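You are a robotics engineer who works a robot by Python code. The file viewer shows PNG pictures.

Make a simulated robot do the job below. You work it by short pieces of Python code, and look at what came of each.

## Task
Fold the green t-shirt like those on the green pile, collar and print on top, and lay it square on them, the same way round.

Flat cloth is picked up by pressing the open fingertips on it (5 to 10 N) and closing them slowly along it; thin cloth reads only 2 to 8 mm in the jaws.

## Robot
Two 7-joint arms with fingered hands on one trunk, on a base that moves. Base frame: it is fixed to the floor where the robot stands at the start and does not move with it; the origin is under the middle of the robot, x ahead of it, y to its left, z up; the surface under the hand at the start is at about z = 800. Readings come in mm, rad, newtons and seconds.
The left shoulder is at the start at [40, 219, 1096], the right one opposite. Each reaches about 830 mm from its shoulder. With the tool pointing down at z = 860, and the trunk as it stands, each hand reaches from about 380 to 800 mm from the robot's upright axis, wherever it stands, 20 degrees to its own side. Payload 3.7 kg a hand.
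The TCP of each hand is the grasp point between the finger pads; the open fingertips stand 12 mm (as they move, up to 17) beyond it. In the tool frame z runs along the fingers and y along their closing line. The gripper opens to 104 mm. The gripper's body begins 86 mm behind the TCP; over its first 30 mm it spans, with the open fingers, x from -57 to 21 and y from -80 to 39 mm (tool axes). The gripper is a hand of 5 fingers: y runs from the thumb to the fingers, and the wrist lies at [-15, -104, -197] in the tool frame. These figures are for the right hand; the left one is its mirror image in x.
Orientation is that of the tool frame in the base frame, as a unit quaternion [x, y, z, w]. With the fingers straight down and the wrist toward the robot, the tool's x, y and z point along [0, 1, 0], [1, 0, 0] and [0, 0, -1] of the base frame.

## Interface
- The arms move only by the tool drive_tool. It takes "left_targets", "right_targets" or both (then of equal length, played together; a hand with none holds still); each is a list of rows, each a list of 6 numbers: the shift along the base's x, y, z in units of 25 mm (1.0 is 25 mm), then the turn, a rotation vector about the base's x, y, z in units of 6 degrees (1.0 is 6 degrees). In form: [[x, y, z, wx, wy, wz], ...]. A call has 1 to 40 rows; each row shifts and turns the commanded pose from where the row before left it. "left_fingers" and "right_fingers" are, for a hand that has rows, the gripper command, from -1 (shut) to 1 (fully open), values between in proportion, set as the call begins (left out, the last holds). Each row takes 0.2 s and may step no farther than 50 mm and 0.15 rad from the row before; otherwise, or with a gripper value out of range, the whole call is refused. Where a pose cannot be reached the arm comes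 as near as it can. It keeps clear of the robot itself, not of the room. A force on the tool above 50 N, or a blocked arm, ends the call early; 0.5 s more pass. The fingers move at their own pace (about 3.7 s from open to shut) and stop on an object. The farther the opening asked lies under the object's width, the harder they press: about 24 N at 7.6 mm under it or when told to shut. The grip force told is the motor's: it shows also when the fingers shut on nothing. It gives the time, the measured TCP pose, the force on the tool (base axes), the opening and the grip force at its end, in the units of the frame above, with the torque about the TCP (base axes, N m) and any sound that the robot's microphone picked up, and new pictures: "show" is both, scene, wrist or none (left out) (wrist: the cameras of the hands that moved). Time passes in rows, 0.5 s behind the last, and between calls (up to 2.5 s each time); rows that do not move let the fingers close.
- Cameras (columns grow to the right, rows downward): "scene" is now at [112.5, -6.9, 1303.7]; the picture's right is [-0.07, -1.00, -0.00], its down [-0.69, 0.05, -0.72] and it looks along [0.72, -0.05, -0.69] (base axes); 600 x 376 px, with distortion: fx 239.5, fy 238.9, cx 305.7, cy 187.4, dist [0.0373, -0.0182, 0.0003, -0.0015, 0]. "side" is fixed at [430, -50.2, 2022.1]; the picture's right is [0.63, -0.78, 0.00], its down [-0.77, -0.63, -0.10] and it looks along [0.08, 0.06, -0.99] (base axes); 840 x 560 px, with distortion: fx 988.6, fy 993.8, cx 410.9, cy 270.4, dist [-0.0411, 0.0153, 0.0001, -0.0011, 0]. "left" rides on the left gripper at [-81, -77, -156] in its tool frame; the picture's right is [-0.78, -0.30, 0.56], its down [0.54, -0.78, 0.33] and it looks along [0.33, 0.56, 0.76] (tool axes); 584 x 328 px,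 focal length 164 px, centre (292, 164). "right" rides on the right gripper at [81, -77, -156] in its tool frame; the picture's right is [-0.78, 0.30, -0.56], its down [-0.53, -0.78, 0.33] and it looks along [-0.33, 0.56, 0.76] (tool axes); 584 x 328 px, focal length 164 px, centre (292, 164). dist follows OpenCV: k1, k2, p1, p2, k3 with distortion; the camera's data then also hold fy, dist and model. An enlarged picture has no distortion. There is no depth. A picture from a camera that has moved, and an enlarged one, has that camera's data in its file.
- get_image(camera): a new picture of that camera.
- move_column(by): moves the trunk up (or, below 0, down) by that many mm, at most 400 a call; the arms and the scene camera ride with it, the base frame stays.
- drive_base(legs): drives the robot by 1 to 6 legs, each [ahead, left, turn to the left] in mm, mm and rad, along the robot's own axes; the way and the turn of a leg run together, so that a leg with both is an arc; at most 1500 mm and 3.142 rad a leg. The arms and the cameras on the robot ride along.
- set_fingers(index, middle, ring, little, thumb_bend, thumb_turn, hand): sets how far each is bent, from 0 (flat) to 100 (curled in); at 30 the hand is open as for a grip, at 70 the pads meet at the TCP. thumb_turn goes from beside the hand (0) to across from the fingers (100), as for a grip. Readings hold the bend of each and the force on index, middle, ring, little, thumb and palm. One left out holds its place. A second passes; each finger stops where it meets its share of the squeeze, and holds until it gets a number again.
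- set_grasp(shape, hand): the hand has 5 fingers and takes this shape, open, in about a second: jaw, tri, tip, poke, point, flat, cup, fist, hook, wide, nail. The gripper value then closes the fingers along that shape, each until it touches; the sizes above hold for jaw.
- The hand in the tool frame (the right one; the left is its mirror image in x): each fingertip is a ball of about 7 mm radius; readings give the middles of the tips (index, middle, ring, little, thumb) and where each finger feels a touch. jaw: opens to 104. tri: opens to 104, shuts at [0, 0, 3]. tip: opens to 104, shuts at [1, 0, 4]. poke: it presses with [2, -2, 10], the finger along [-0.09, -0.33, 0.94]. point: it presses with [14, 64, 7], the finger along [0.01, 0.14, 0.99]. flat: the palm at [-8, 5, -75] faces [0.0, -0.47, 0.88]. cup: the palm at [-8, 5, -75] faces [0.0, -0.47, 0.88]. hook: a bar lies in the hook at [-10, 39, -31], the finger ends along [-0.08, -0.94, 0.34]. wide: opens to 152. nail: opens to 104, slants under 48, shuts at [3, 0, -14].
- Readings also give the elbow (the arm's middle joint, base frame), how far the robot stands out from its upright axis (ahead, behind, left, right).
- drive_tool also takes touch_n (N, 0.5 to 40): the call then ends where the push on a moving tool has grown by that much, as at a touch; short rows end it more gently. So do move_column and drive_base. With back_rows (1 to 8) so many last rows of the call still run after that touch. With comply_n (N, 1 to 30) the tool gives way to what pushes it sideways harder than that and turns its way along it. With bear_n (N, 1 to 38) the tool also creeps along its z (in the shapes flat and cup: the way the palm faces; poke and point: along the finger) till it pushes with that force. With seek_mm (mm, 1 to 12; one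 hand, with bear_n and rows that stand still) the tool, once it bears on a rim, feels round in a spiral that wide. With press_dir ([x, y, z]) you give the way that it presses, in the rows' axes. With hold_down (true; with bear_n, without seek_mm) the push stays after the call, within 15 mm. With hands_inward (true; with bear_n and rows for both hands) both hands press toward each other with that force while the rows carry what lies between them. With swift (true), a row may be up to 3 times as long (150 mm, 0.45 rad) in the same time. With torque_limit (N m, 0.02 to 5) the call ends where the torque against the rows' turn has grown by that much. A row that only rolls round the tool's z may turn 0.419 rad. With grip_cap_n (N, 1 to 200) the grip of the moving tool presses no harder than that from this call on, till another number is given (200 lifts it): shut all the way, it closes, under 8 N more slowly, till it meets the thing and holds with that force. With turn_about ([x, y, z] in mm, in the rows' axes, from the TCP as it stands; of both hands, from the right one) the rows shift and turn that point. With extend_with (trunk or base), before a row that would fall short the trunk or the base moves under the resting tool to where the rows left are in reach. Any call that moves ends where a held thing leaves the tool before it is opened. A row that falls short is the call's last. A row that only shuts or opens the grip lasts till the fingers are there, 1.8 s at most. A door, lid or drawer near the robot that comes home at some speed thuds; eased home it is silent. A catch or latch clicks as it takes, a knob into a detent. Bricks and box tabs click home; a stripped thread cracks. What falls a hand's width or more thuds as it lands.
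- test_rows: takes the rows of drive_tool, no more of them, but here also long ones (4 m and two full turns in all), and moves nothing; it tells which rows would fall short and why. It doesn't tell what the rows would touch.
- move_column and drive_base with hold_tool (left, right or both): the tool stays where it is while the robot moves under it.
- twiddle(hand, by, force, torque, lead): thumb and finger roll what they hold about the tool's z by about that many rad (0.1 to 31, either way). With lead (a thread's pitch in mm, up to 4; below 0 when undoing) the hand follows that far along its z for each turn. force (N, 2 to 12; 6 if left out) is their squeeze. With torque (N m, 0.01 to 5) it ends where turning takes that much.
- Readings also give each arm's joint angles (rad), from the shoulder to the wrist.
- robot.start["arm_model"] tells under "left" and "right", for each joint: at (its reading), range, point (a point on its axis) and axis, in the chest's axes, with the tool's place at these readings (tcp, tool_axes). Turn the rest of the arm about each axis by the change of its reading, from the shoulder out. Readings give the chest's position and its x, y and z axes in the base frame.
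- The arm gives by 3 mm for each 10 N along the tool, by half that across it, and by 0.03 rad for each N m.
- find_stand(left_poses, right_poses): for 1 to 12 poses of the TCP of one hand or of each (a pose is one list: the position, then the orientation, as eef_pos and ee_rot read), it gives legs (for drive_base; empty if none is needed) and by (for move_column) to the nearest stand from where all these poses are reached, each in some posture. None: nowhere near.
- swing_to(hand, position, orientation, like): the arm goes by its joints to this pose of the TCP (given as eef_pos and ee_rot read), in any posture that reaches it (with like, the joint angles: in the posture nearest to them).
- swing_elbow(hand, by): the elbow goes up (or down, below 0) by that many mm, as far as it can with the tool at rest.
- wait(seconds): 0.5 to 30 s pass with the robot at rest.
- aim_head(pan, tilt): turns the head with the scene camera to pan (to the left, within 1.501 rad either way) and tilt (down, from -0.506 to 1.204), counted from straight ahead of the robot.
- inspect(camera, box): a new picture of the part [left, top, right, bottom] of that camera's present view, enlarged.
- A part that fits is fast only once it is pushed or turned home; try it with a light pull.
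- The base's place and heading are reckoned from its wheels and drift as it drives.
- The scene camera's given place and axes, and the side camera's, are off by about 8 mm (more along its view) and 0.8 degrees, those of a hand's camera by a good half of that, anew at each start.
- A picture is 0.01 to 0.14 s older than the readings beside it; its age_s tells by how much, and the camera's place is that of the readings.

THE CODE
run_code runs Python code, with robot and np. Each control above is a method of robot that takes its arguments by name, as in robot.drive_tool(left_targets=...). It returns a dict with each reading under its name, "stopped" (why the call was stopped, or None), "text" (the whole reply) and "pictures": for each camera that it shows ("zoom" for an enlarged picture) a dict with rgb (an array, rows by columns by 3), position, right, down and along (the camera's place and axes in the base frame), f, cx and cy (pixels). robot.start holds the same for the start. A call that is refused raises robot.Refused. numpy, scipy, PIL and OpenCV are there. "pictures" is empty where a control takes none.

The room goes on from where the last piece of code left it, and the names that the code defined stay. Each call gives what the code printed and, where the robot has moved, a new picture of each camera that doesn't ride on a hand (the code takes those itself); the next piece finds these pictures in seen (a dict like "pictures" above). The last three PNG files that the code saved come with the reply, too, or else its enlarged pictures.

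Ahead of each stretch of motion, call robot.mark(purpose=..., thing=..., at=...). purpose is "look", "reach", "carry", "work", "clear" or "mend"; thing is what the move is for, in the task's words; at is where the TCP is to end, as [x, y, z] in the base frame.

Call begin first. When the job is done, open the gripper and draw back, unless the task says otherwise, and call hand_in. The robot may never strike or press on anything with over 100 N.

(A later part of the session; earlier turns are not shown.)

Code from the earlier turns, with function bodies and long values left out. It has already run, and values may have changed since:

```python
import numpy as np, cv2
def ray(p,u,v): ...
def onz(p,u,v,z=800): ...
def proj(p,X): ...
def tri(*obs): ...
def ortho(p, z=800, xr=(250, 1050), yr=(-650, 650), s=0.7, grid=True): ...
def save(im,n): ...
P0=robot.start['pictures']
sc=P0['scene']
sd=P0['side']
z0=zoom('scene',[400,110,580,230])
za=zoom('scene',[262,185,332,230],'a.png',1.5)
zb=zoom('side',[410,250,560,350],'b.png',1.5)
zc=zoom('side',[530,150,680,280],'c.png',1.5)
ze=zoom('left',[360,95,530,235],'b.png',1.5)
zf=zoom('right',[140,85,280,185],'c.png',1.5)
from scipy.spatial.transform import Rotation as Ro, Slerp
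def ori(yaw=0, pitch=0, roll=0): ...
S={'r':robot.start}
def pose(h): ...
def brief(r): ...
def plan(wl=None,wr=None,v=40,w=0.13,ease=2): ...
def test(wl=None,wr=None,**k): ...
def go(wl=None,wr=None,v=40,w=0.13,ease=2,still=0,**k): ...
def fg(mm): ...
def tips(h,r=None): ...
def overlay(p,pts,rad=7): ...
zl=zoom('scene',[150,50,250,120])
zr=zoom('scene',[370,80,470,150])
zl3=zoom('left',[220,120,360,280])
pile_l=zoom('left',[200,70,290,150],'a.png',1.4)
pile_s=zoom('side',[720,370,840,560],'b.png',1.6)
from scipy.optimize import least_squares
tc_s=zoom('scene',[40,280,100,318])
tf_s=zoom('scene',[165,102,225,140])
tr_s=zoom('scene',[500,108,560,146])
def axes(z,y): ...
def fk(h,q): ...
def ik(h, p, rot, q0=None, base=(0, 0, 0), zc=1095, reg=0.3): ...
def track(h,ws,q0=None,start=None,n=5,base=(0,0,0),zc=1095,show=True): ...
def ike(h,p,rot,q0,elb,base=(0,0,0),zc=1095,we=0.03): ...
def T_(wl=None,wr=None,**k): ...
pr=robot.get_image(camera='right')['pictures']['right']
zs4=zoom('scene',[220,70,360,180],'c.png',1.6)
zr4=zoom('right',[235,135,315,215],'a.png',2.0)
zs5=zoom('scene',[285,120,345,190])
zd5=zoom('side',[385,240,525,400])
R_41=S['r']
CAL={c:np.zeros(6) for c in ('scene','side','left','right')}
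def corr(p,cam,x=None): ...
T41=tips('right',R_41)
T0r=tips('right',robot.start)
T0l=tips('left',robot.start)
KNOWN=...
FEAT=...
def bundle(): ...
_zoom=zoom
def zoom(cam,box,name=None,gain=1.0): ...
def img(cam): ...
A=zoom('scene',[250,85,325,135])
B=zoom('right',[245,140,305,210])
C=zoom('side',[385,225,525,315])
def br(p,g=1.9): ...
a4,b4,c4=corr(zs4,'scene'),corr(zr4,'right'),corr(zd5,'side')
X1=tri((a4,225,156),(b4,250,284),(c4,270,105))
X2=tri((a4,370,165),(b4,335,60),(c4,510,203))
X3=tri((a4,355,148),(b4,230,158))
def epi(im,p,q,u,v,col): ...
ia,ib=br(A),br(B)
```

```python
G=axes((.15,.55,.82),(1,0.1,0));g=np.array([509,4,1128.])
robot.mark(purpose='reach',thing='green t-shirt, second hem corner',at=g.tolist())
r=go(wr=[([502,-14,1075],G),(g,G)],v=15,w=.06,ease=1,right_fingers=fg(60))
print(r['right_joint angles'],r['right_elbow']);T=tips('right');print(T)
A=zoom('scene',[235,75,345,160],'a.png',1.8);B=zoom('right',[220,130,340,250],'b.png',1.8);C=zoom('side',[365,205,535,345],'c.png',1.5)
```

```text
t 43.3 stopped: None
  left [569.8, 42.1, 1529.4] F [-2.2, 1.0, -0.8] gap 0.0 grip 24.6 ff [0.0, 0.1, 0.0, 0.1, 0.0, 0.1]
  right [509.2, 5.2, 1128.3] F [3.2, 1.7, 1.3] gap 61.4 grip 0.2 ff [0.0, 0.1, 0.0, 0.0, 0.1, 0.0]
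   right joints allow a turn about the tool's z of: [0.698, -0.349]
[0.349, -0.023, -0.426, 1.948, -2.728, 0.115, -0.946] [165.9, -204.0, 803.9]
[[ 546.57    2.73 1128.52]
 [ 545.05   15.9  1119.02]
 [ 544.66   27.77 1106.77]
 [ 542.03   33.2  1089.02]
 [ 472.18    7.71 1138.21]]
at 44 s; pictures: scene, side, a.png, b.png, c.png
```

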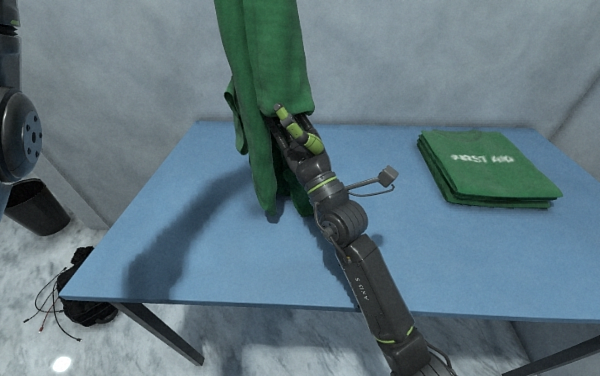

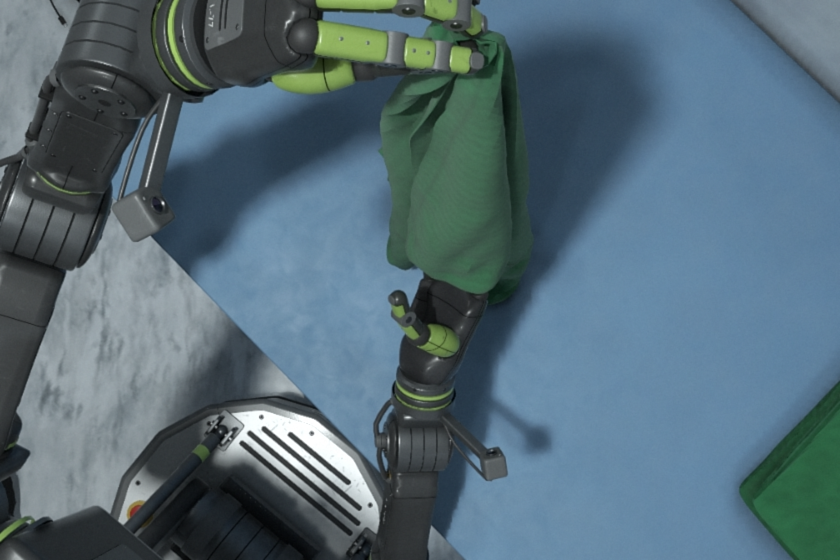

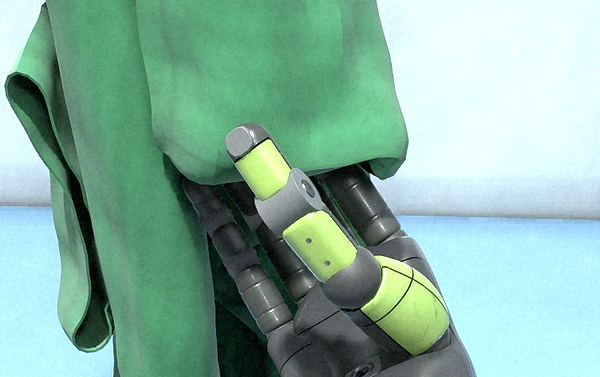

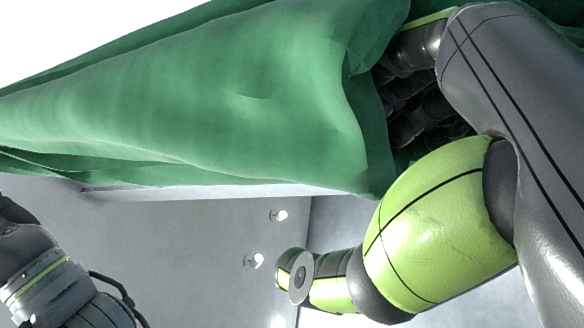

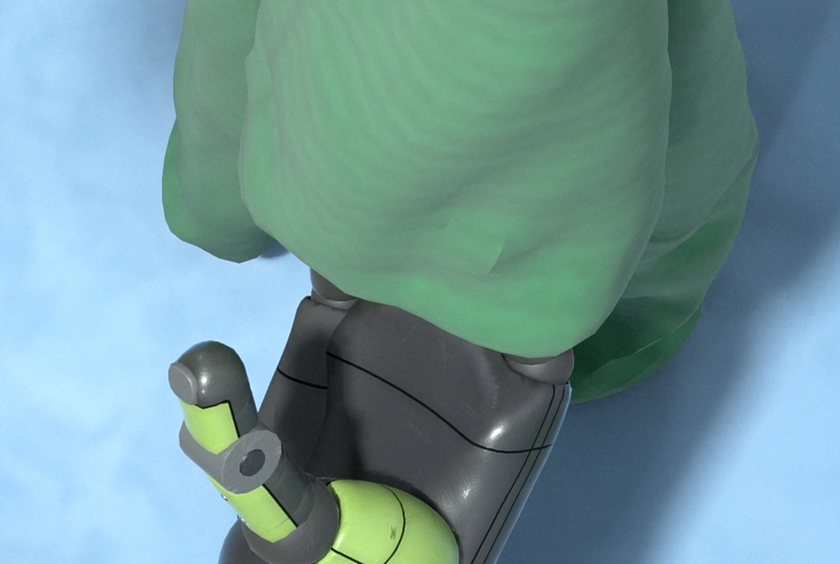

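```python
r=go(wr=[([509,13,1135],None)],v=4,ease=0,still=9,right_fingers=-1)
print(r['right_fingertips'],r['right_bend'])
A=zoom('scene',[235,75,345,160],'a.png',1.8);B=zoom('right',[220,130,340,250],'b.png',1.8)
```

```text
t 46.7 stopped: None
  left [569.8, 42.2, 1529.4] F [-2.4, 0.9, -0.7] gap 0.0 grip 24.4 ff [0.0, 0.0, 0.0, 0.0, 0.0, 0.0]
  right [509.6, 12.9, 1135.2] F [3.4, 1.3, 1.5] gap 0.0 grip 24.6 ff [0.1, 0.1, 0.0, 0.0, 0.1, 0.1]
   right joints allow a turn about the tool's z of: [0.873, -0.175]
[[4.8, 5.5, 5.2], [-11.2, 4.1, 4.2], [-26.7, 0.8, 0.5], [-43.0, 2.1, -12.3], [-0.7, -7.9, 4.3]] [67.0, 71.0, 72.0, 72.0, 70.0, 100.0]
at 47 s; pictures: scene, side, a.png, b.png
```

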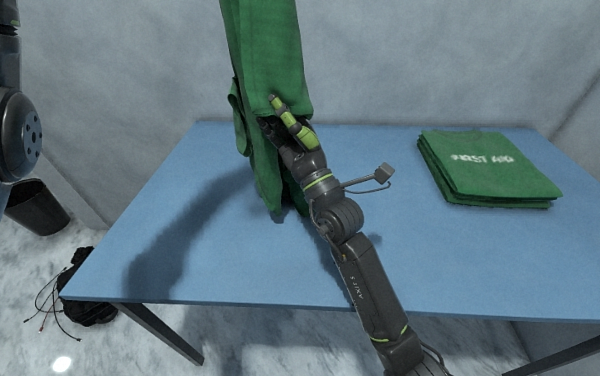

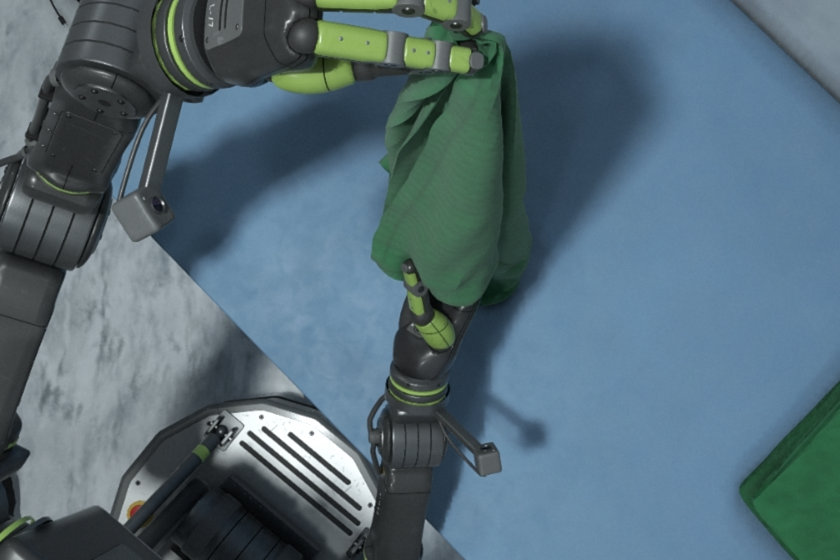

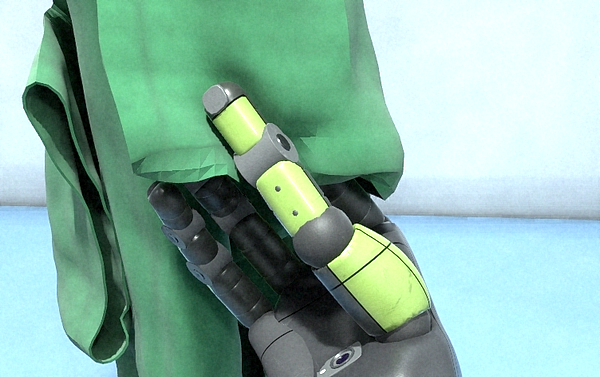

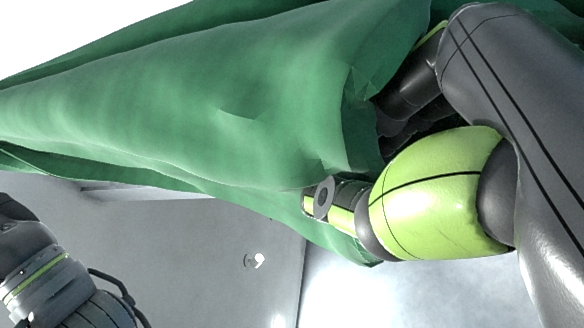

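```python
wl=[([572,60,1545],ori(-55,85)),([575,130,1555],ori(-45,82)),([575,192,1550],ori(-35,80))]
wr=[([490,-75,1200],axes((.35,.9,.15),(1,-.3,.3))),([530,-175,1370],ori(45,70,15)),([575,-192,1550],ori(35,80))]
T_(wl,wr,v=30,w=.11)
def dists(wl,wr,**k):
    rows=plan(wl,wr,**k);a=pose('left')[0]+np.cumsum(np.array(rows['left_targets'])[:,:3],0)*25;b=pose('right')[0]+np.cumsum(np.array(rows['right_targets'])[:,:3],0)*25
    return np.linalg.norm(a-b,axis=1).round()
print(dists(wl,wr,v=30,w=.11))
```

```text
28 28 right hand would fall short: row 26, 27, 28 (row 26: joint 7 at its end (1 is at the shoulder); short by 13.0 mm and 0.017 rad; another posture of the arm reaches the last pose; with extend_with the robot looks for a place from which the rows are in reach)
[400. 400. 400. 398. 396. 393. 390. 387. 384. 380. 377. 374. 371. 368.
 366. 364. 363. 362. 361. 360. 359. 359. 360. 363. 368. 375. 381. 384.]
at 47 s; pictures: scene, side
```

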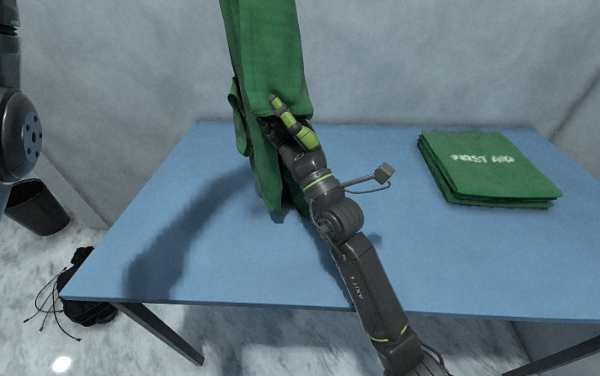

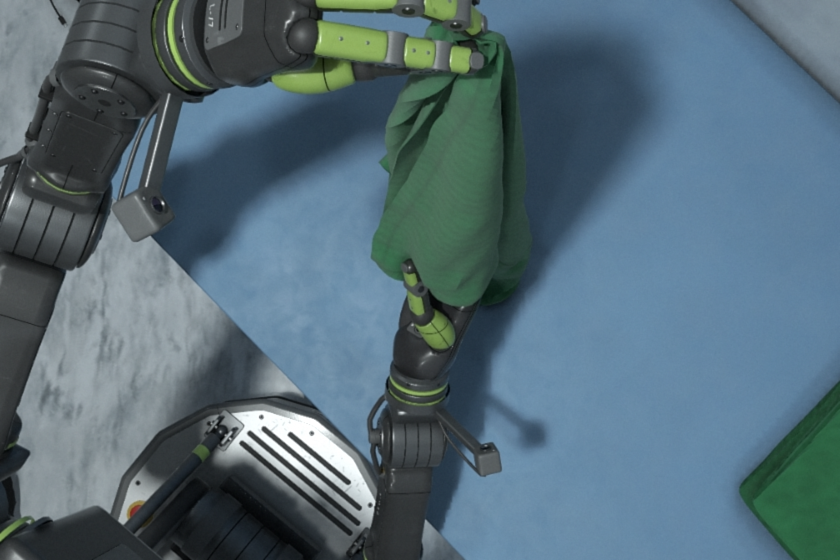

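```python
for y,p,ro in [(15,75,0),(10,65,0),(20,60,0),(30,60,0),(20,80,-20),(20,80,20),(0,80,0)]:
    wr=[([490,-75,1200],axes((.35,.9,.15),(1,-.3,.3))),([530,-175,1370],ori(40,62,15)),([575,-192,1550],ori(y,p,ro))]
    print(y,p,ro,end=' ');T_(wl,wr,v=30,w=.11)
```

```text
15 75 0 29 29 every row is in reach
10 65 0 29 29 every row is in reach
20 60 0 29 29 every row is in reach
30 60 0 29 29 right hand would fall short: row 27, 28, 29 (row 27: joint 7 at its end (1 is at the shoulder); short by 25.0 mm and 0.035 rad; another posture of the arm reaches the last pose; with extend_with the robot looks for a place from which the rows are in reach)
20 80 -20 29 29 right hand would fall short: row 27, 28, 29 (row 27: joint 7 at its end (1 is at the shoulder); short by 13.0 mm and 0.052 rad; another posture of the arm reaches the last pose; with extend_with the robot looks for a place from which the rows are in reach)
20 80 20 29 29 every row is in reach
0 80 0 30 30 every row is in reach
at 47 s; pictures: scene, side
```

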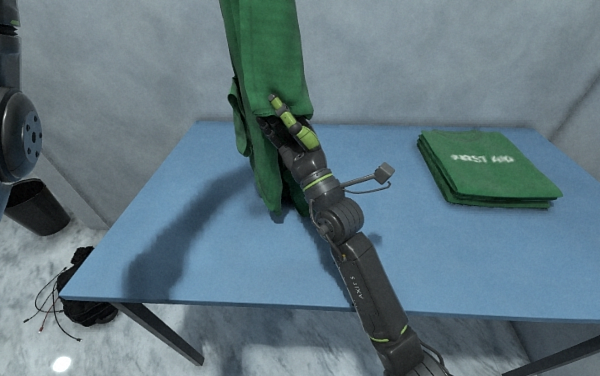

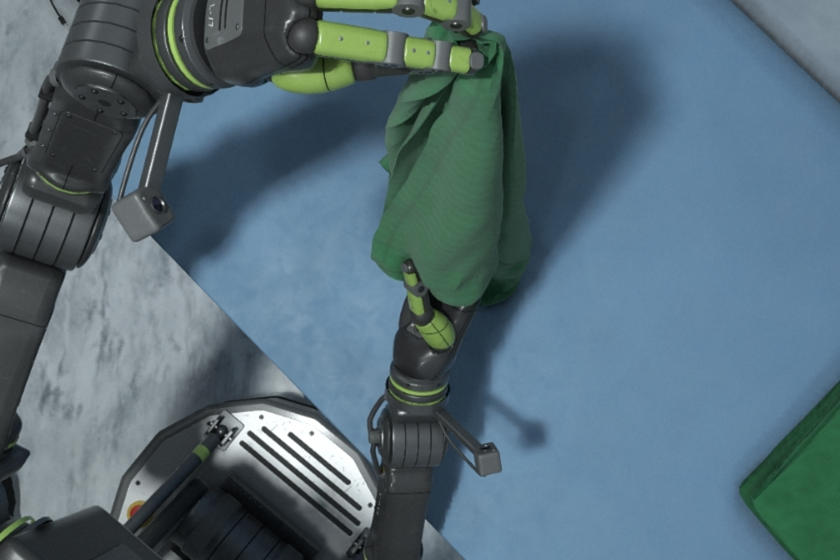

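```python
wl=[([572,60,1545],ori(-55,85)),([575,130,1555],ori(-42,80)),([575,192,1550],ori(-25,72))]
wr=[([490,-75,1200],axes((.35,.9,.15),(1,-.3,.3))),([530,-175,1370],ori(40,62,15)),([575,-192,1550],ori(10,68))]
robot.mark(purpose='work',thing='green t-shirt, spread by the hem',at=[575,-192,1550])
r=go(wl,wr,v=30,w=.11)
print(r['left_joint angles'],r['right_joint angles'],r['right_elbow'],r['chest position'])
save(np.vstack([br(img('left'),1.4),br(img('right'),1.4)]),'a.png')
A=zoom('scene',[120,0,480,225],'b.png',1.6)
```

```text
t 54.1 stopped: None
  left [574.1, 190.6, 1550.6] F [-1.2, -0.6, -0.6] gap 0.0 grip 23.8 ff [0.0, 0.0, 0.1, 0.0, 0.1, 0.2]
  right [574.8, -192.4, 1549.8] F [1.8, 1.1, -1.6] gap 0.0 grip 24.4 ff [0.1, 0.1, 0.1, 0.0, 0.0, 0.0]
   left joints allow a turn about the tool's z of: [0.698, -1.745] | right joints allow a turn about the tool's z of: [1.396, -0.175]
[2.077, 0.518, -0.728, 1.084, 1.136, -0.848, 0.168] [2.171, 0.483, -0.867, 1.133, -2.32, 1.014, -2.698] [270.1, -352.9, 1269.0] [2.5, 0.1, 1094.5]
at 55 s; pictures: scene, side, a.png, b.png
```

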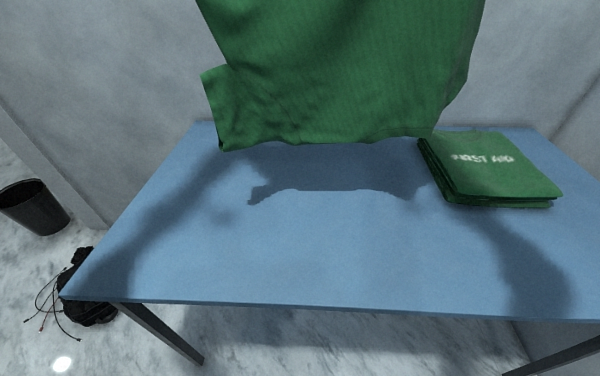

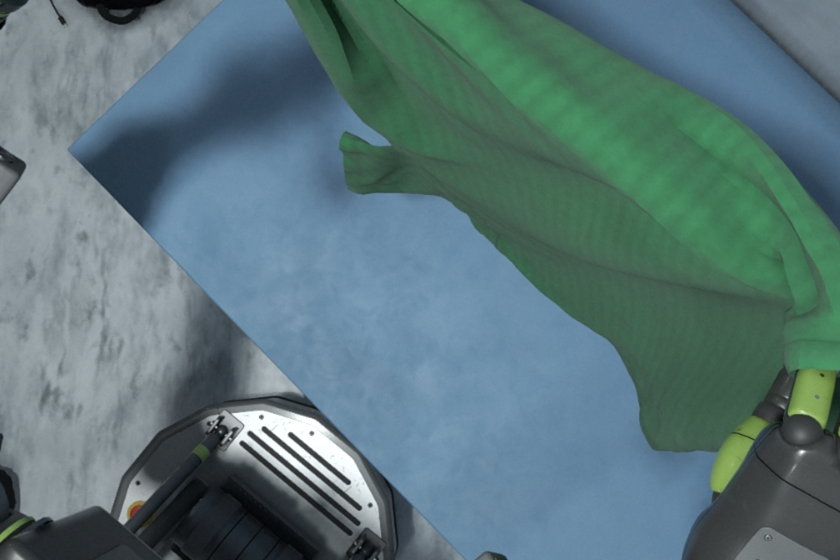

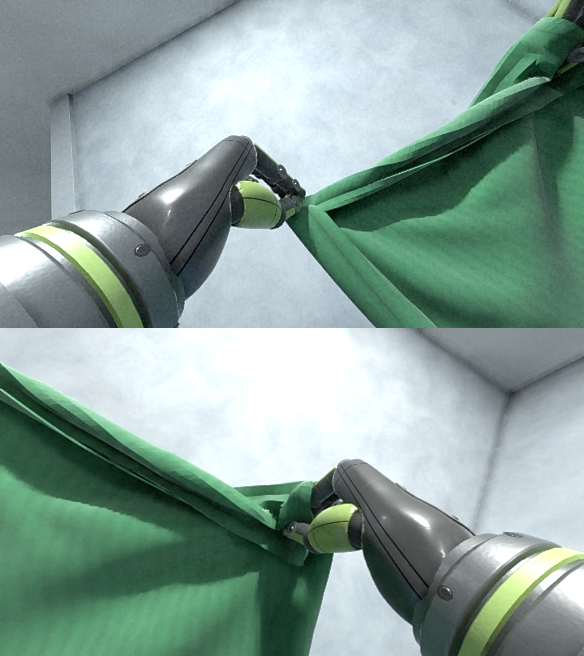

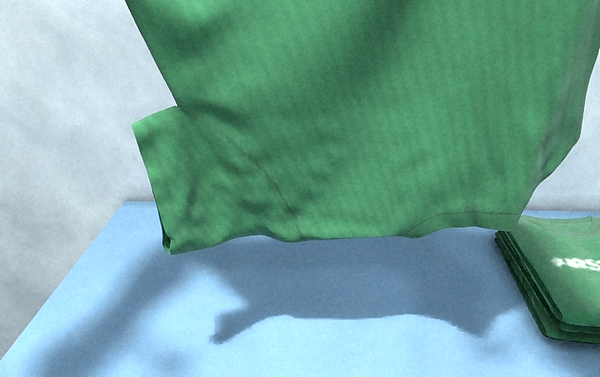

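```python
A=zoom('right',[200,110,400,260],'a.png',1.7)
B=zoom('left',[450,0,584,120],'b.png',1.7)
C=zoom('scene',[380,0,520,160],'c.png',1.7)
```

```text
at 56 s; pictures: a.png, b.png, c.png
```

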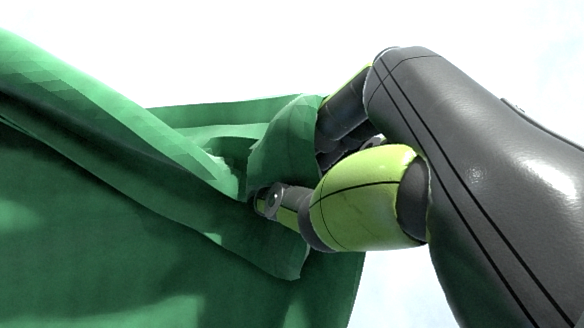

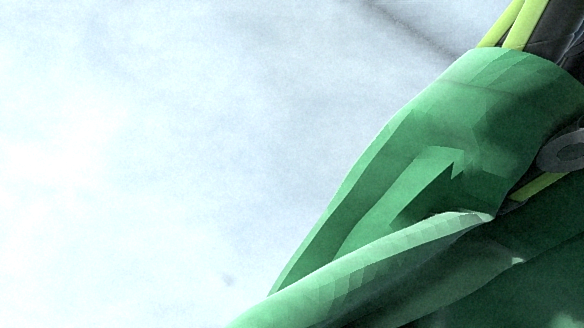

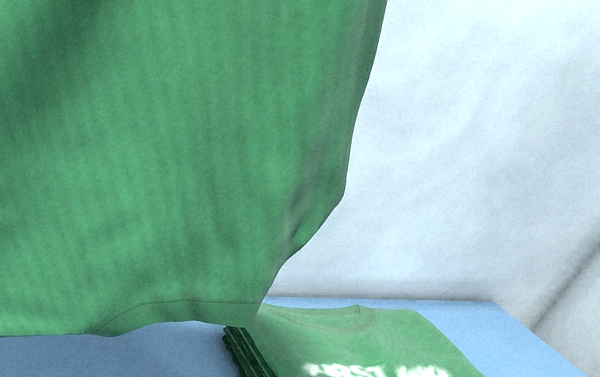

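```python
A=zoom('left',[240,150,400,280],'a.png',1.7)
B=zoom('side',[620,120,840,480],'b.png',1.5)
C=zoom('scene',[180,0,500,215],'c.png',1.7)
```

```text
at 56 s; pictures: a.png, b.png, c.png
```

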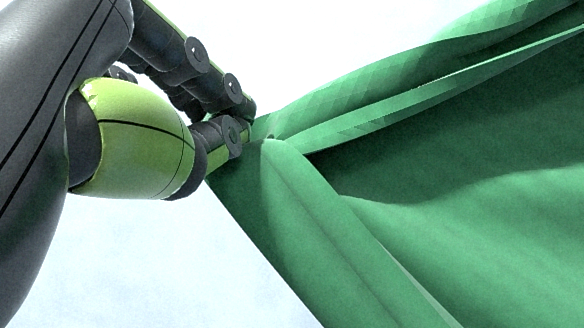

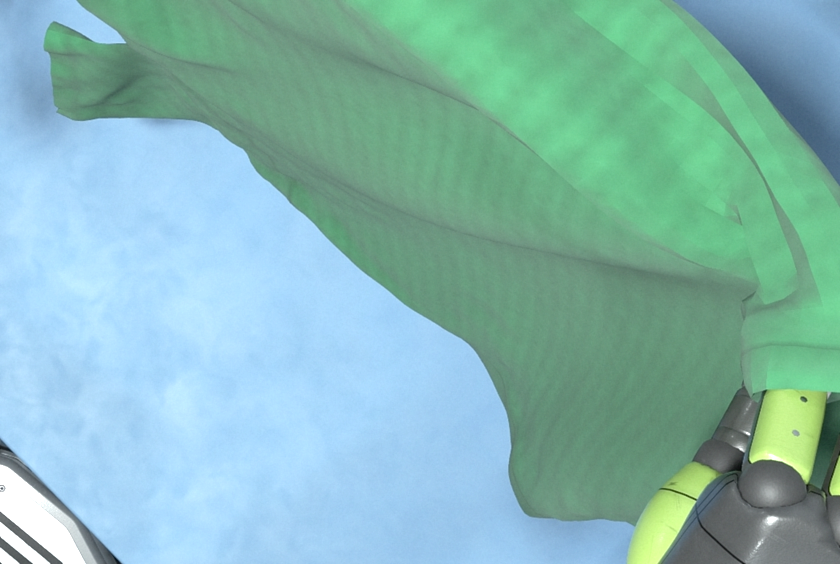

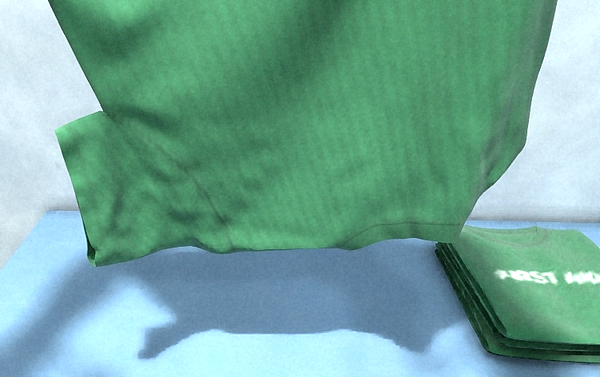

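```python
scn=img('scene');sde=img('side')
np.set_printoptions(precision=1,suppress=True)
print('table nl',onz(corr(tc_s,'scene'),187,146,802),'fl',onz(corr(tf_s,'scene'),303,185,802),'fr',onz(corr(tr_s,'scene'),329,198,802))
print('near edge',onz(sde,320,410,802),onz(sde,460,555,802),onz(sde,68,150,802),'left edge',onz(sde,222,0,802),'far',onz(sde,735,0,802),onz(sde,839,100,802))
L1=zoom('scene',[0,170,230,376],'a.png',1.3)
L2=zoom('side',[90,380,420,560],'b.png',1.5)
for n,(u,v) in dict(legfoot=(201,362),legR=(506,374),bag=(95,322),bag2=(118,312),cable=(40,330),bin=(48,232),wallcorner=(112,228),wallR=(528,372)).items(): print(n,onz(scn,u,v,0))
print('shirt bottom',[ (onz(scn,u,v,z)) for u,v in [(222,151),(330,141),(425,137)] for z in (940,)])
save(br(corr(P0['right'],'right'),1.3),'c.png')
```

```text
table nl [365.1 474.3 802. ] fl [1106.4  402.1  802. ] fr [ 954.  -994.9  802. ]
near edge [318.4  18.3 802. ] [ 292.1 -224.   802. ] [365.5 474.3 802. ] left edge [638.  448.5 802. ] far [1054.1  -63.6  802. ] [1033.7 -245.6  802. ]
legfoot [412.4 431.9  -0. ]
legR [ 286.3 -885.     0. ]
bag [612.2 988.3   0. ]
bag2 [652.8 900.2   0. ]
cable [ 589.7 1233.     0. ]
bin [1193.6 1600.8    0. ]
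wallcorner [1200.7 1206.1    0. ]
wallR [ 285.7 -985.6    0. ]
shirt bottom [array([658. , 174.6, 940. ]), array([ 690.2, -114. ,  940. ]), array([ 693.4, -384. ,  940. ])]
at 56 s; pictures: a.png, b.png, c.png
```

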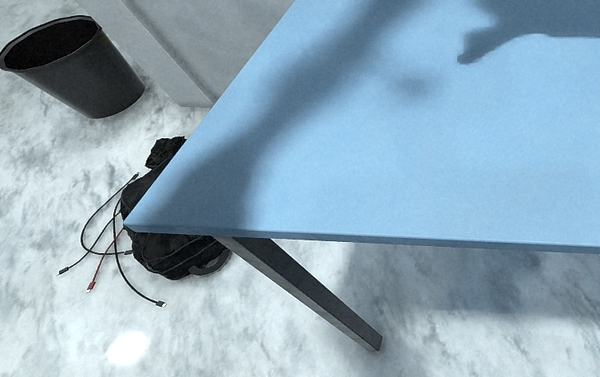

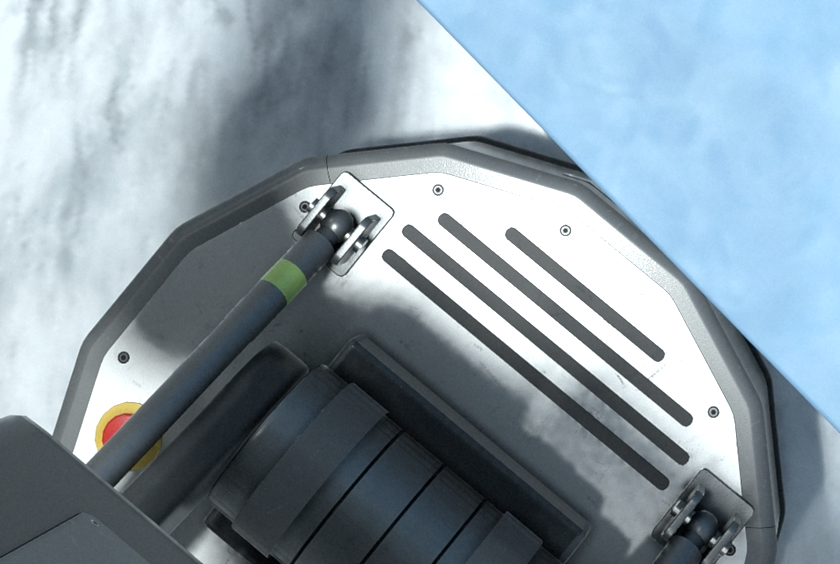

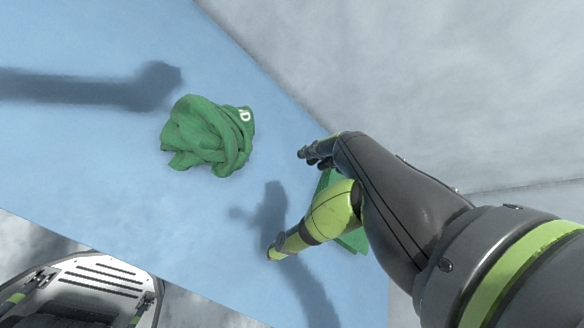

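```python
pr0=corr(P0['right'],'right')
a=tri((L2,340,225),(pr0,42,272));b=tri((L2,700,525),(pr0,150,300));print(a,b)
zb_=(a[0][2]+b[0][2])/2-25
for u,v in [(480,138),(585,175),(735,340),(775,420),(340,152),(175,235),(85,350),(778,520)]: print((u,v),onz(L2,u,v,zb_),onz(L2,u,v,80))
print('hinge',onz(L2,325,365,400),'chest',onz(L2,25,418,1150),onz(L2,200,563,1150))
np.set_printoptions(precision=2,suppress=True)
U=np.array([np.cos(np.radians(-6.4)),np.sin(np.radians(-6.4)),0]);V=np.array([-U[1],U[0],0]);Z=np.array([0,0,1.])
def tw(u,v,z=0): return U*u+V*v+Z*z
def uv(p): p=np.array(p,float);return np.array([p@U,p@V,p[2]])
for p in [(365,474,802),(318,18,802),(292,-224,802),(1106,402,802),(954,-995,802),(638,448,802),(412,432,0),(286,-885,0),(562,-445,852)]: print(uv(p))
```

```text
(array([148.5, 154.8, 314.5]), [9.07425630603694, 9.074256306036885]) (array([ 108.4, -181.3,  121.2]), [5.171821170955657, 5.171821170955643])
(480, 138) [231.4 127.6 192.8] [219.  138.5  80. ]
(585, 175) [259.2  51.3 192.8] [248.6  57.4  80. ]
(735, 340) [ 237.  -108.   192.8] [ 225.  -111.7   80. ]
(775, 420) [ 211.5 -166.2  192.8] [ 197.9 -173.5   80. ]
(340, 152) [159.1 200.2 192.8] [142.3 215.5  80. ]
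(175, 235) [ 37.7 254.5 192.8] [ 13.4 273.2  80. ]
(85, 350) [-65.9 251.4 192.8] [-96.6 269.9  80. ]
(778, 520) [ 158.5 -212.4  192.8] [ 141.6 -222.5   80. ]
hinge [ 80.8  92.  400. ] chest [ 163.8   95.5 1150. ] [ 165.1   17.1 1150. ]
[309.89 511.73 802.  ]
[314.01  53.33 802.  ]
[ 315.15 -190.06  802.  ]
[1054.3   522.78  802.  ]
[1058.97 -882.46  802.  ]
[584.09 516.33 802.  ]
[361.28 475.23   0.  ]
[ 382.87 -847.6     0.  ]
[ 608.1  -379.58  852.  ]
at 56 s; pictures: none, as the robot has not moved
```

```python
def hand(yaw,down,roll): return Ro.from_euler('z',yaw,degrees=True)*Ro.from_euler('y',down,degrees=True)*Ro.from_euler('x',roll,degrees=True)*ori(0,90)
def laypath(end_roll=260,zend=930,cx=634,cy=212,ang=50,lyaw=-15,ryaw=50,rdown=20,n=5):
    wl=[];wr=[]
    for k in range(1,n+1):
        a=k/n;th=np.radians(90+(ang-90)*a);c=np.array([575+(cx-575)*a,cy*a,1550+(zend-1550)*a]);d=191*np.array([np.cos(th),np.sin(th),0])
        wl.append((c+d,ori(-25+(lyaw+25)*a,72+(35-72)*a)));wr.append((c-d,hand(10+(ryaw-10)*a,22+(rdown-22)*a,end_roll*a)))
    return wl,wr
for kw in [dict(),dict(ryaw=35),dict(ryaw=20),dict(end_roll=225,ryaw=35),dict(ryaw=35,cy=170),dict(ryaw=20,rdown=40)]:
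    wl,wr=laypath(**kw);print(kw,wl[-1][0],wr[-1][0],end=' ');T_(wl,wr,v=35,w=.14)
```

```text
{} [756.77 358.31 930.  ] [511.23  65.69 930.  ] 33 33 every row is in reach
{'ryaw': 35} [756.77 358.31 930.  ] [511.23  65.69 930.  ] 34 34 every row is in reach
{'ryaw': 20} [756.77 358.31 930.  ] [511.23  65.69 930.  ] 34 34 every row is in reach
{'end_roll': 225, 'ryaw': 35} [756.77 358.31 930.  ] [511.23  65.69 930.  ] 30 30 every row is in reach
{'ryaw': 35, 'cy': 170} [756.77 316.31 930.  ] [511.23  23.69 930.  ] 34 34 every row is in reach
{'ryaw': 20, 'rdown': 40} [756.77 358.31 930.  ] [511.23  65.69 930.  ] 34 34 every row is in reach
at 56 s; pictures: scene, side
```

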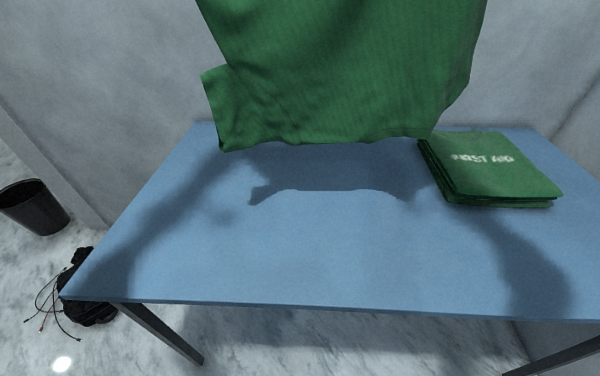

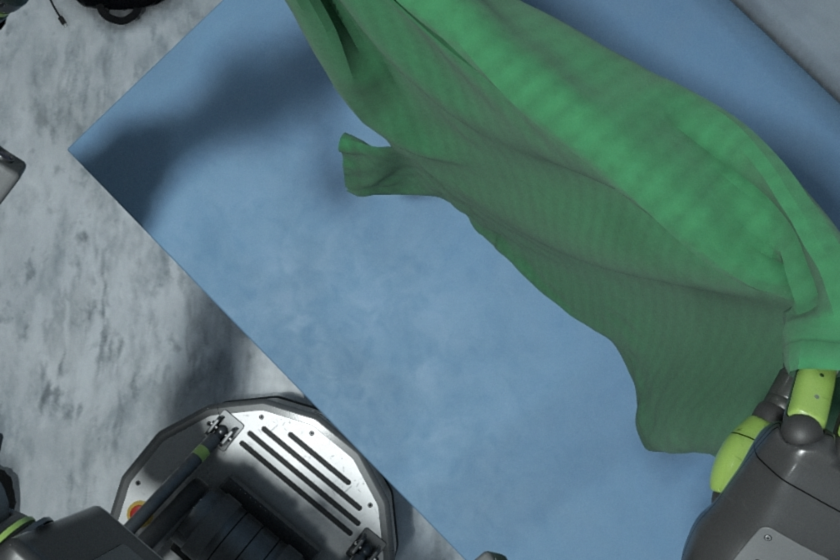

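```python
robot.mark(purpose='look',thing='floor left of the table',at=list(pose('left')[0]))
r=robot.aim_head(pan=1.25,tilt=0.9);S['r']=r
p=corr(r['pictures']['scene'],'scene');im=br(p,1.2)
for c in [(0,0),(-40,330),(0,640),(136,941)]:
    pts=proj(p,[[c[0]+380*np.cos(t),c[1]+380*np.sin(t),0] for t in np.linspace(0,6.28,40)]);cv2.polylines(im,[pts.astype(np.int32)],False,(255,0,0),1)
save(cv2.resize(im,None,fx=1.6,fy=1.6),'a.png')
print(robot.find_stand(left_poses=[[600,1500,1100]+ori(0).as_quat().tolist()])['text'])
print(robot.find_stand(left_poses=[[-900,1500,1100]+ori(150).as_quat().tolist()])['text'])
```

```text
legs: [[300.0, 900.0, 0.0]]
by: 0.0
legs: [[-900.0, 750.0, 0.0]]
by: 100.0
at 58 s; pictures: scene, side, a.png
```

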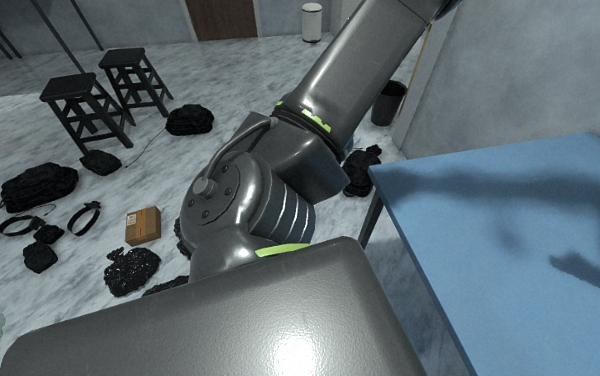

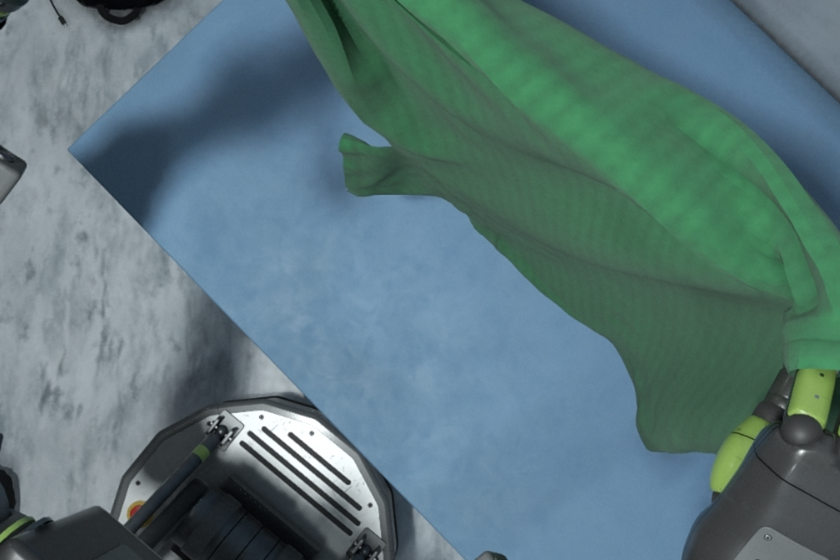

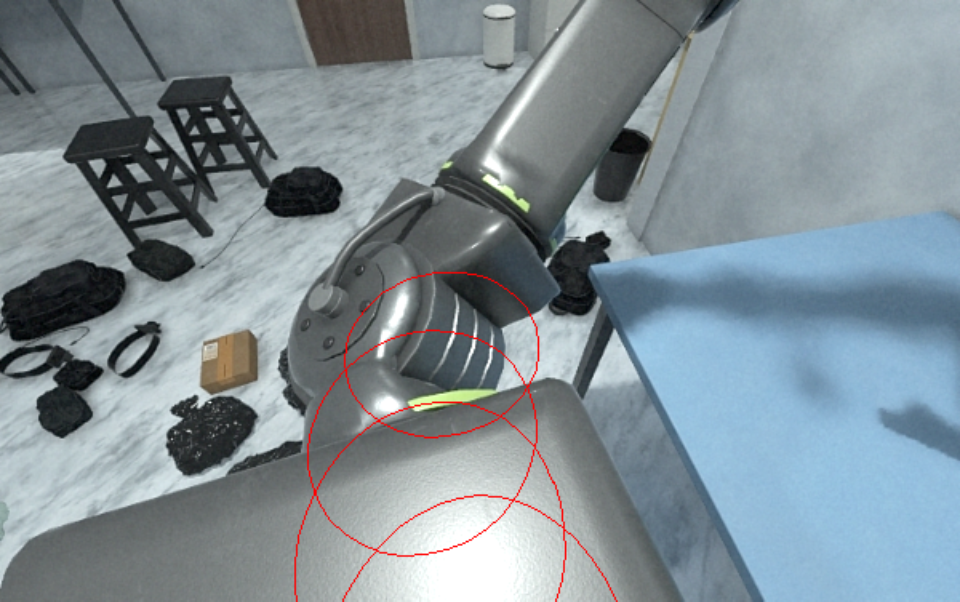

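```python
def fortho(p,z=0,xr=(-700,1000),yr=(-100,1600),s=0.28):
    im=ortho(p,z,xr,yr,s,grid=False)
    W=im.shape[1];H=im.shape[0];uu,vv=np.meshgrid(np.arange(W),np.arange(H))
    X=np.stack([xr[1]-vv/s,yr[1]-uu/s,np.full((H,W),z)],2)
    im[((X-p['position'])@p['along'])<50]=0
    for c in [(0,0),(70,470),(136,941)]:
        cv2.circle(im,(int((yr[1]-c[1])*s),int((xr[1]-c[0])*s)),int(300*s),(255,0,0),1)
    return im
head_left=p
ims=[fortho(q) for q in (head_left,corr(P0['left'],'left'),corr(sd,'side'),img('side'),corr(pr,'right'),corr(sc,'scene'))]
save(np.vstack([np.hstack(ims[:3]),np.hstack(ims[3:])]),'a.png')
```

```text
at 58 s; pictures: a.png
```

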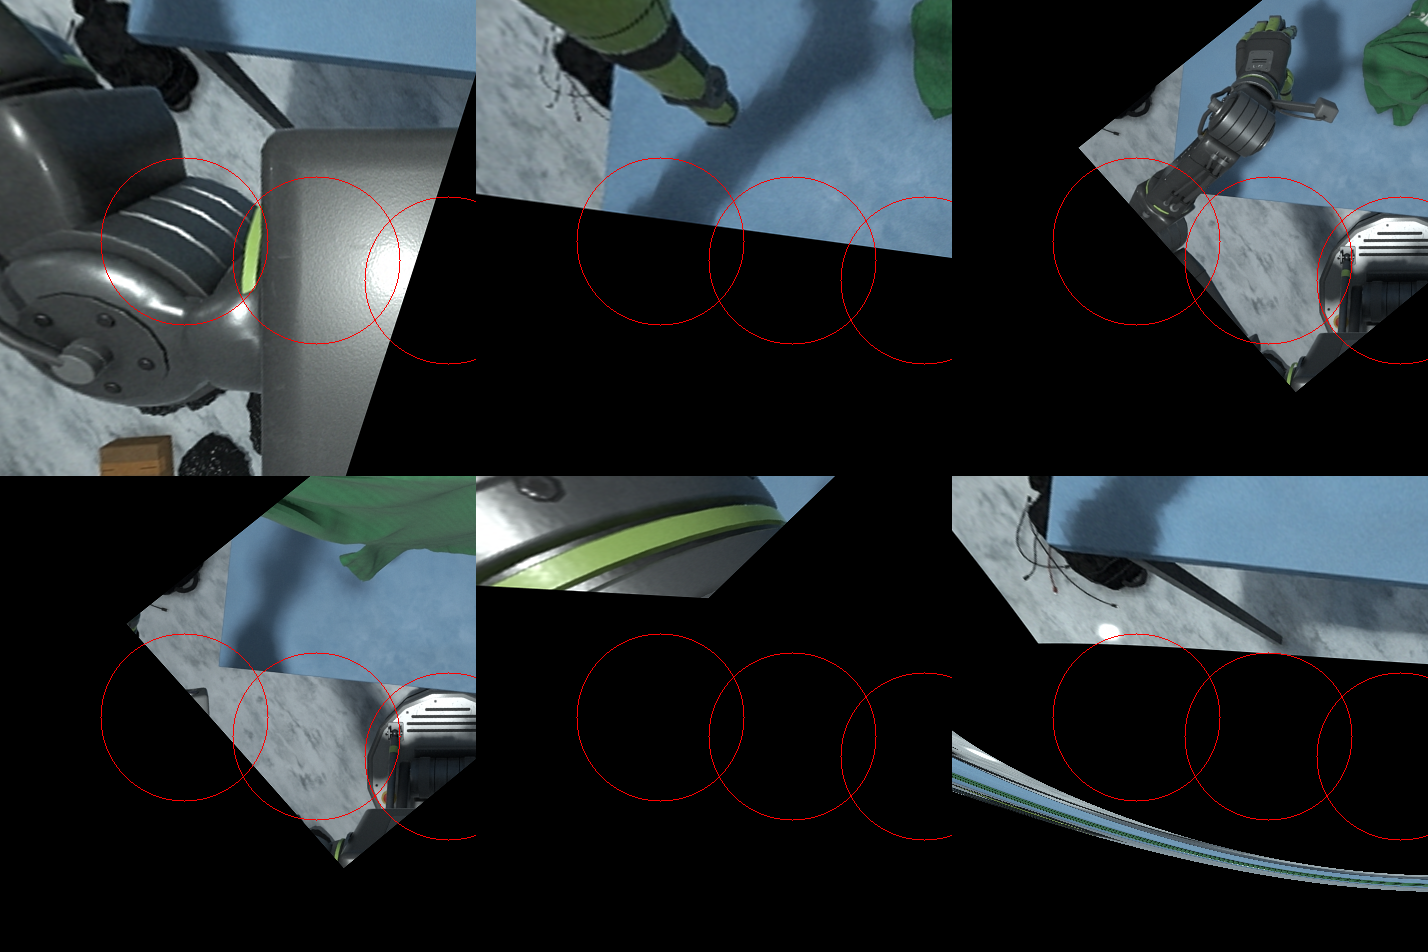

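```python
def rel(u,v,z): return tw(u,v,z)
def turnpath(cu=560,cv=170,z=1440,roll=270,ryaw=20,rdown=45,lyaw=-10,lp=65,n=5,half=191):
    wl=[];wr=[];c1=rel(cu,cv,z);c0=np.array([575,0,1550.])
    for k in range(1,n+1):
        a=k/n;th=np.radians(90+(-6.4-90)*a);c=c0+(c1-c0)*a;d=half*np.array([np.cos(th),np.sin(th),0])
        wl.append((c+d,ori(-25+(lyaw+25)*a,72+(lp-72)*a)));wr.append((c-d,hand(10+(ryaw-10)*a,22+(rdown-22)*a,roll*a)))
    return wl,wr
for kw in [dict(),dict(ryaw=45,rdown=20),dict(ryaw=45,rdown=45),dict(ryaw=60,rdown=10,roll=250),dict(cv=100,ryaw=45,rdown=20),dict(cv=100,ryaw=20,rdown=20)]:
    wl,wr=turnpath(**kw);print(kw,end=' ');T_(wl,wr,v=35,w=.14)
    cv=kw.get('cv',170)
    wl+=[(rel(751,cv,1200),ori(-10,55)),(rel(751,cv,930),ori(-10,40))];wr+=[(rel(369,cv,1200),hand(30,45,270)),(rel(369,cv,930),hand(10,60,270))];print('    lower',end=' ');T_(wl,wr,v=35,w=.14)
```

```text
{} 36 36 left hand would fall short: row 24, 27 (row 24: the arm is stretched; short by 6.0 mm and 0.0 rad; another posture of the arm reaches the last pose; with extend_with the robot looks for a place from which the rows are in reach)
    lower 50 37 left hand would fall short: row 18, 19, 20, 21, 22, 23, 24, 25 (row 18: the arm is stretched; short by 10.0 mm and 0.0 rad; another posture of the arm reaches the last pose; with extend_with the robot looks for a place from which the rows are in reach)
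{'ryaw': 45, 'rdown': 20} 35 35 left hand would fall short: row 26 (row 26: the arm is stretched; short by 8.0 mm and 0.017 rad; another posture of the arm reaches the last pose; with extend_with the robot looks for a place from which the rows are in reach)
    lower 50 36 left hand would fall short: row 17, 18, 19, 20, 21, 22, 23, 24 (row 17: the arm is stretched; short by 6.0 mm and 0.0 rad; another posture of the arm reaches the last pose; with extend_with the robot looks for a place from which the rows are in reach)
{'ryaw': 45, 'rdown': 45} 34 34 left hand would fall short: row 23 (row 23: the arm is stretched; short by 7.0 mm and 0.0 rad; another posture of the arm reaches the last pose; with extend_with the robot looks for a place from which the rows are in reach)
    lower 49 35 left hand would fall short: row 17, 18, 19, 20, 21, 22, 23, 24 (row 17: joint 4 at its end (1 is at the shoulder); short by 6.0 mm and 0.0 rad; another posture of the arm reaches the last pose; with extend_with the robot looks for a place from which the rows are in reach)
{'ryaw': 60, 'rdown': 10, 'roll': 250} 33 33 left hand would fall short: row 22, 26 (row 22: the arm is stretched; short by 8.0 mm and 0.017 rad; another posture of the arm reaches the last pose; with extend_with the robot looks for a place from which the rows are in reach)
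    lower 48 40 left hand would fall short: row 18, 19, 20, 21, 22, 23, 24, 25, 26 (row 18: the arm is stretched; short by 4.0 mm and 0.0 rad; another posture of the arm reaches the last pose; with extend_with the robot looks for a place from which the rows are in reach)
{'cv': 100, 'ryaw': 45, 'rdown': 20} 35 35 left hand would fall short: row 25, 33 (row 25: the arm is stretched; short by 9.0 mm and 0.0 rad; the last pose is in reach with the trunk moved by 50.0 mm; with extend_with the robot looks for a place from which the rows are in reach)
    lower 50 36 left hand would fall short: row 18, 19, 20, 21, 22, 23, 24, 25 (row 18: joint 4 at its end (1 is at the shoulder); short by 5.0 mm and 0.0 rad; another posture of the arm reaches the last pose; with extend_with the robot looks for a place from which the rows are in reach)
{'cv': 100, 'ryaw': 20, 'rdown': 20} 36 36 left hand would fall short: row 25, 26, 28 (row 25: the arm is stretched; short by 3.0 mm and 0.0 rad; the last pose is in reach with the trunk moved by 50.0 mm; with extend_with the robot looks for a place from which the rows are in reach)
    lower 50 37 left hand would fall short: row 19, 20, 21, 22, 23, 24, 25, 26 (row 19: the arm is stretched; short by 11.0 mm and 0.0 rad; another posture of the arm reaches the last pose; with extend_with the robot looks for a place from which the rows are in reach)
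at 58 s; pictures: scene, side
```

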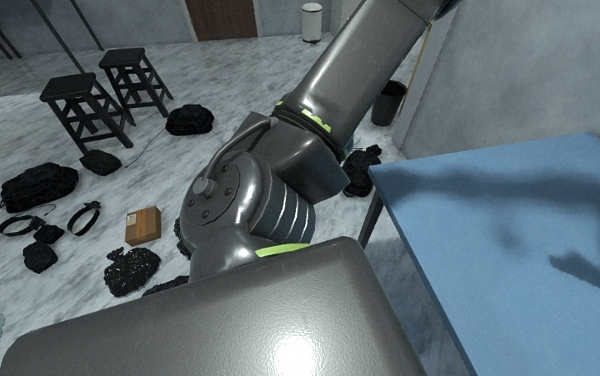

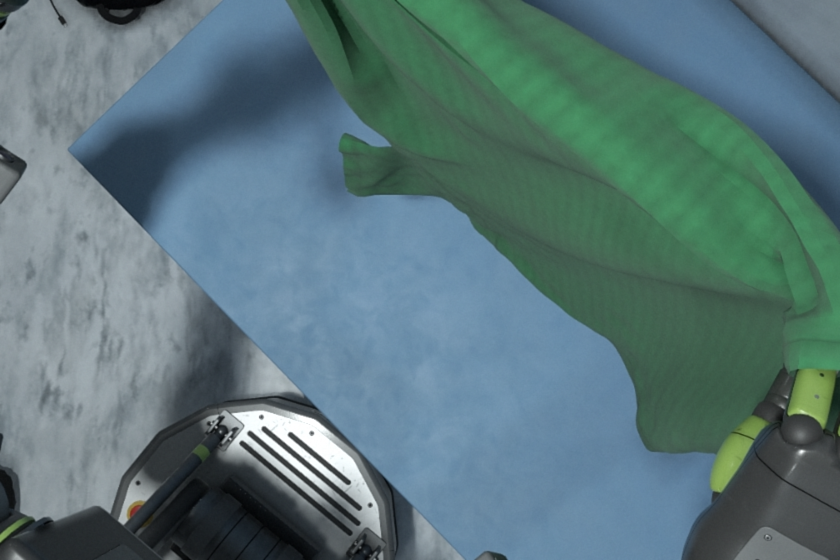

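```python
def turnpath(B=(0,0),cv=185,half=191):
    wl=[];wr=[];o=np.array([B[0],B[1],0.])
    tab=[(0.22,555,85,1520,-22,78,15,22,55),(0.48,545,125,1470,-18,78,25,22,110),(0.75,542,160,1415,-14,74,35,25,165),(0.95,548,180,1350,-10,68,40,28,215),(1,555,cv,1230,-10,60,35,38,255),(1,560,cv,1080,-10,50,25,48,270),(1,560,cv,930,-10,40,15,55,270)]
    for a,cu,v_,z,ly,lp,ry,rd,ro in tab:
        th=np.radians(90+(-6.4-90)*a);c=o+tw(cu,v_,z);d=half*np.array([np.cos(th),np.sin(th),0])
        wl.append((c+d,ori(ly,lp)));wr.append((c-d,hand(ry,rd,ro)))
    return wl,wr
wl,wr=turnpath();T_(wl,wr,v=35,w=.14);print(dists(wl,wr,v=35,w=.14))
T_(wl[:5],wr[:5],v=35,w=.14)
wl2=wl+[(tw(751,20,835),ori(-10,35))];wr2=wr+[(tw(369,20,835),hand(15,65,270))];T_(wl2,wr2,v=35,w=.14)
print(tw(50,400))
```

```text
42 35 every row is in reach
[383. 384. 384. 383. 383. 382. 382. 382. 382. 381. 381. 381. 381. 382.
 382. 382. 383. 383. 384. 383. 381. 379. 378. 377. 379. 380. 382. 383.
 384. 383. 383. 382. 382. 382. 382. 382. 382. 382. 382. 382. 382. 382.]
34 34 every row is in reach
48 40 every row is in reach
[ 94.28 391.93   0.  ]
at 58 s; pictures: scene, side
```

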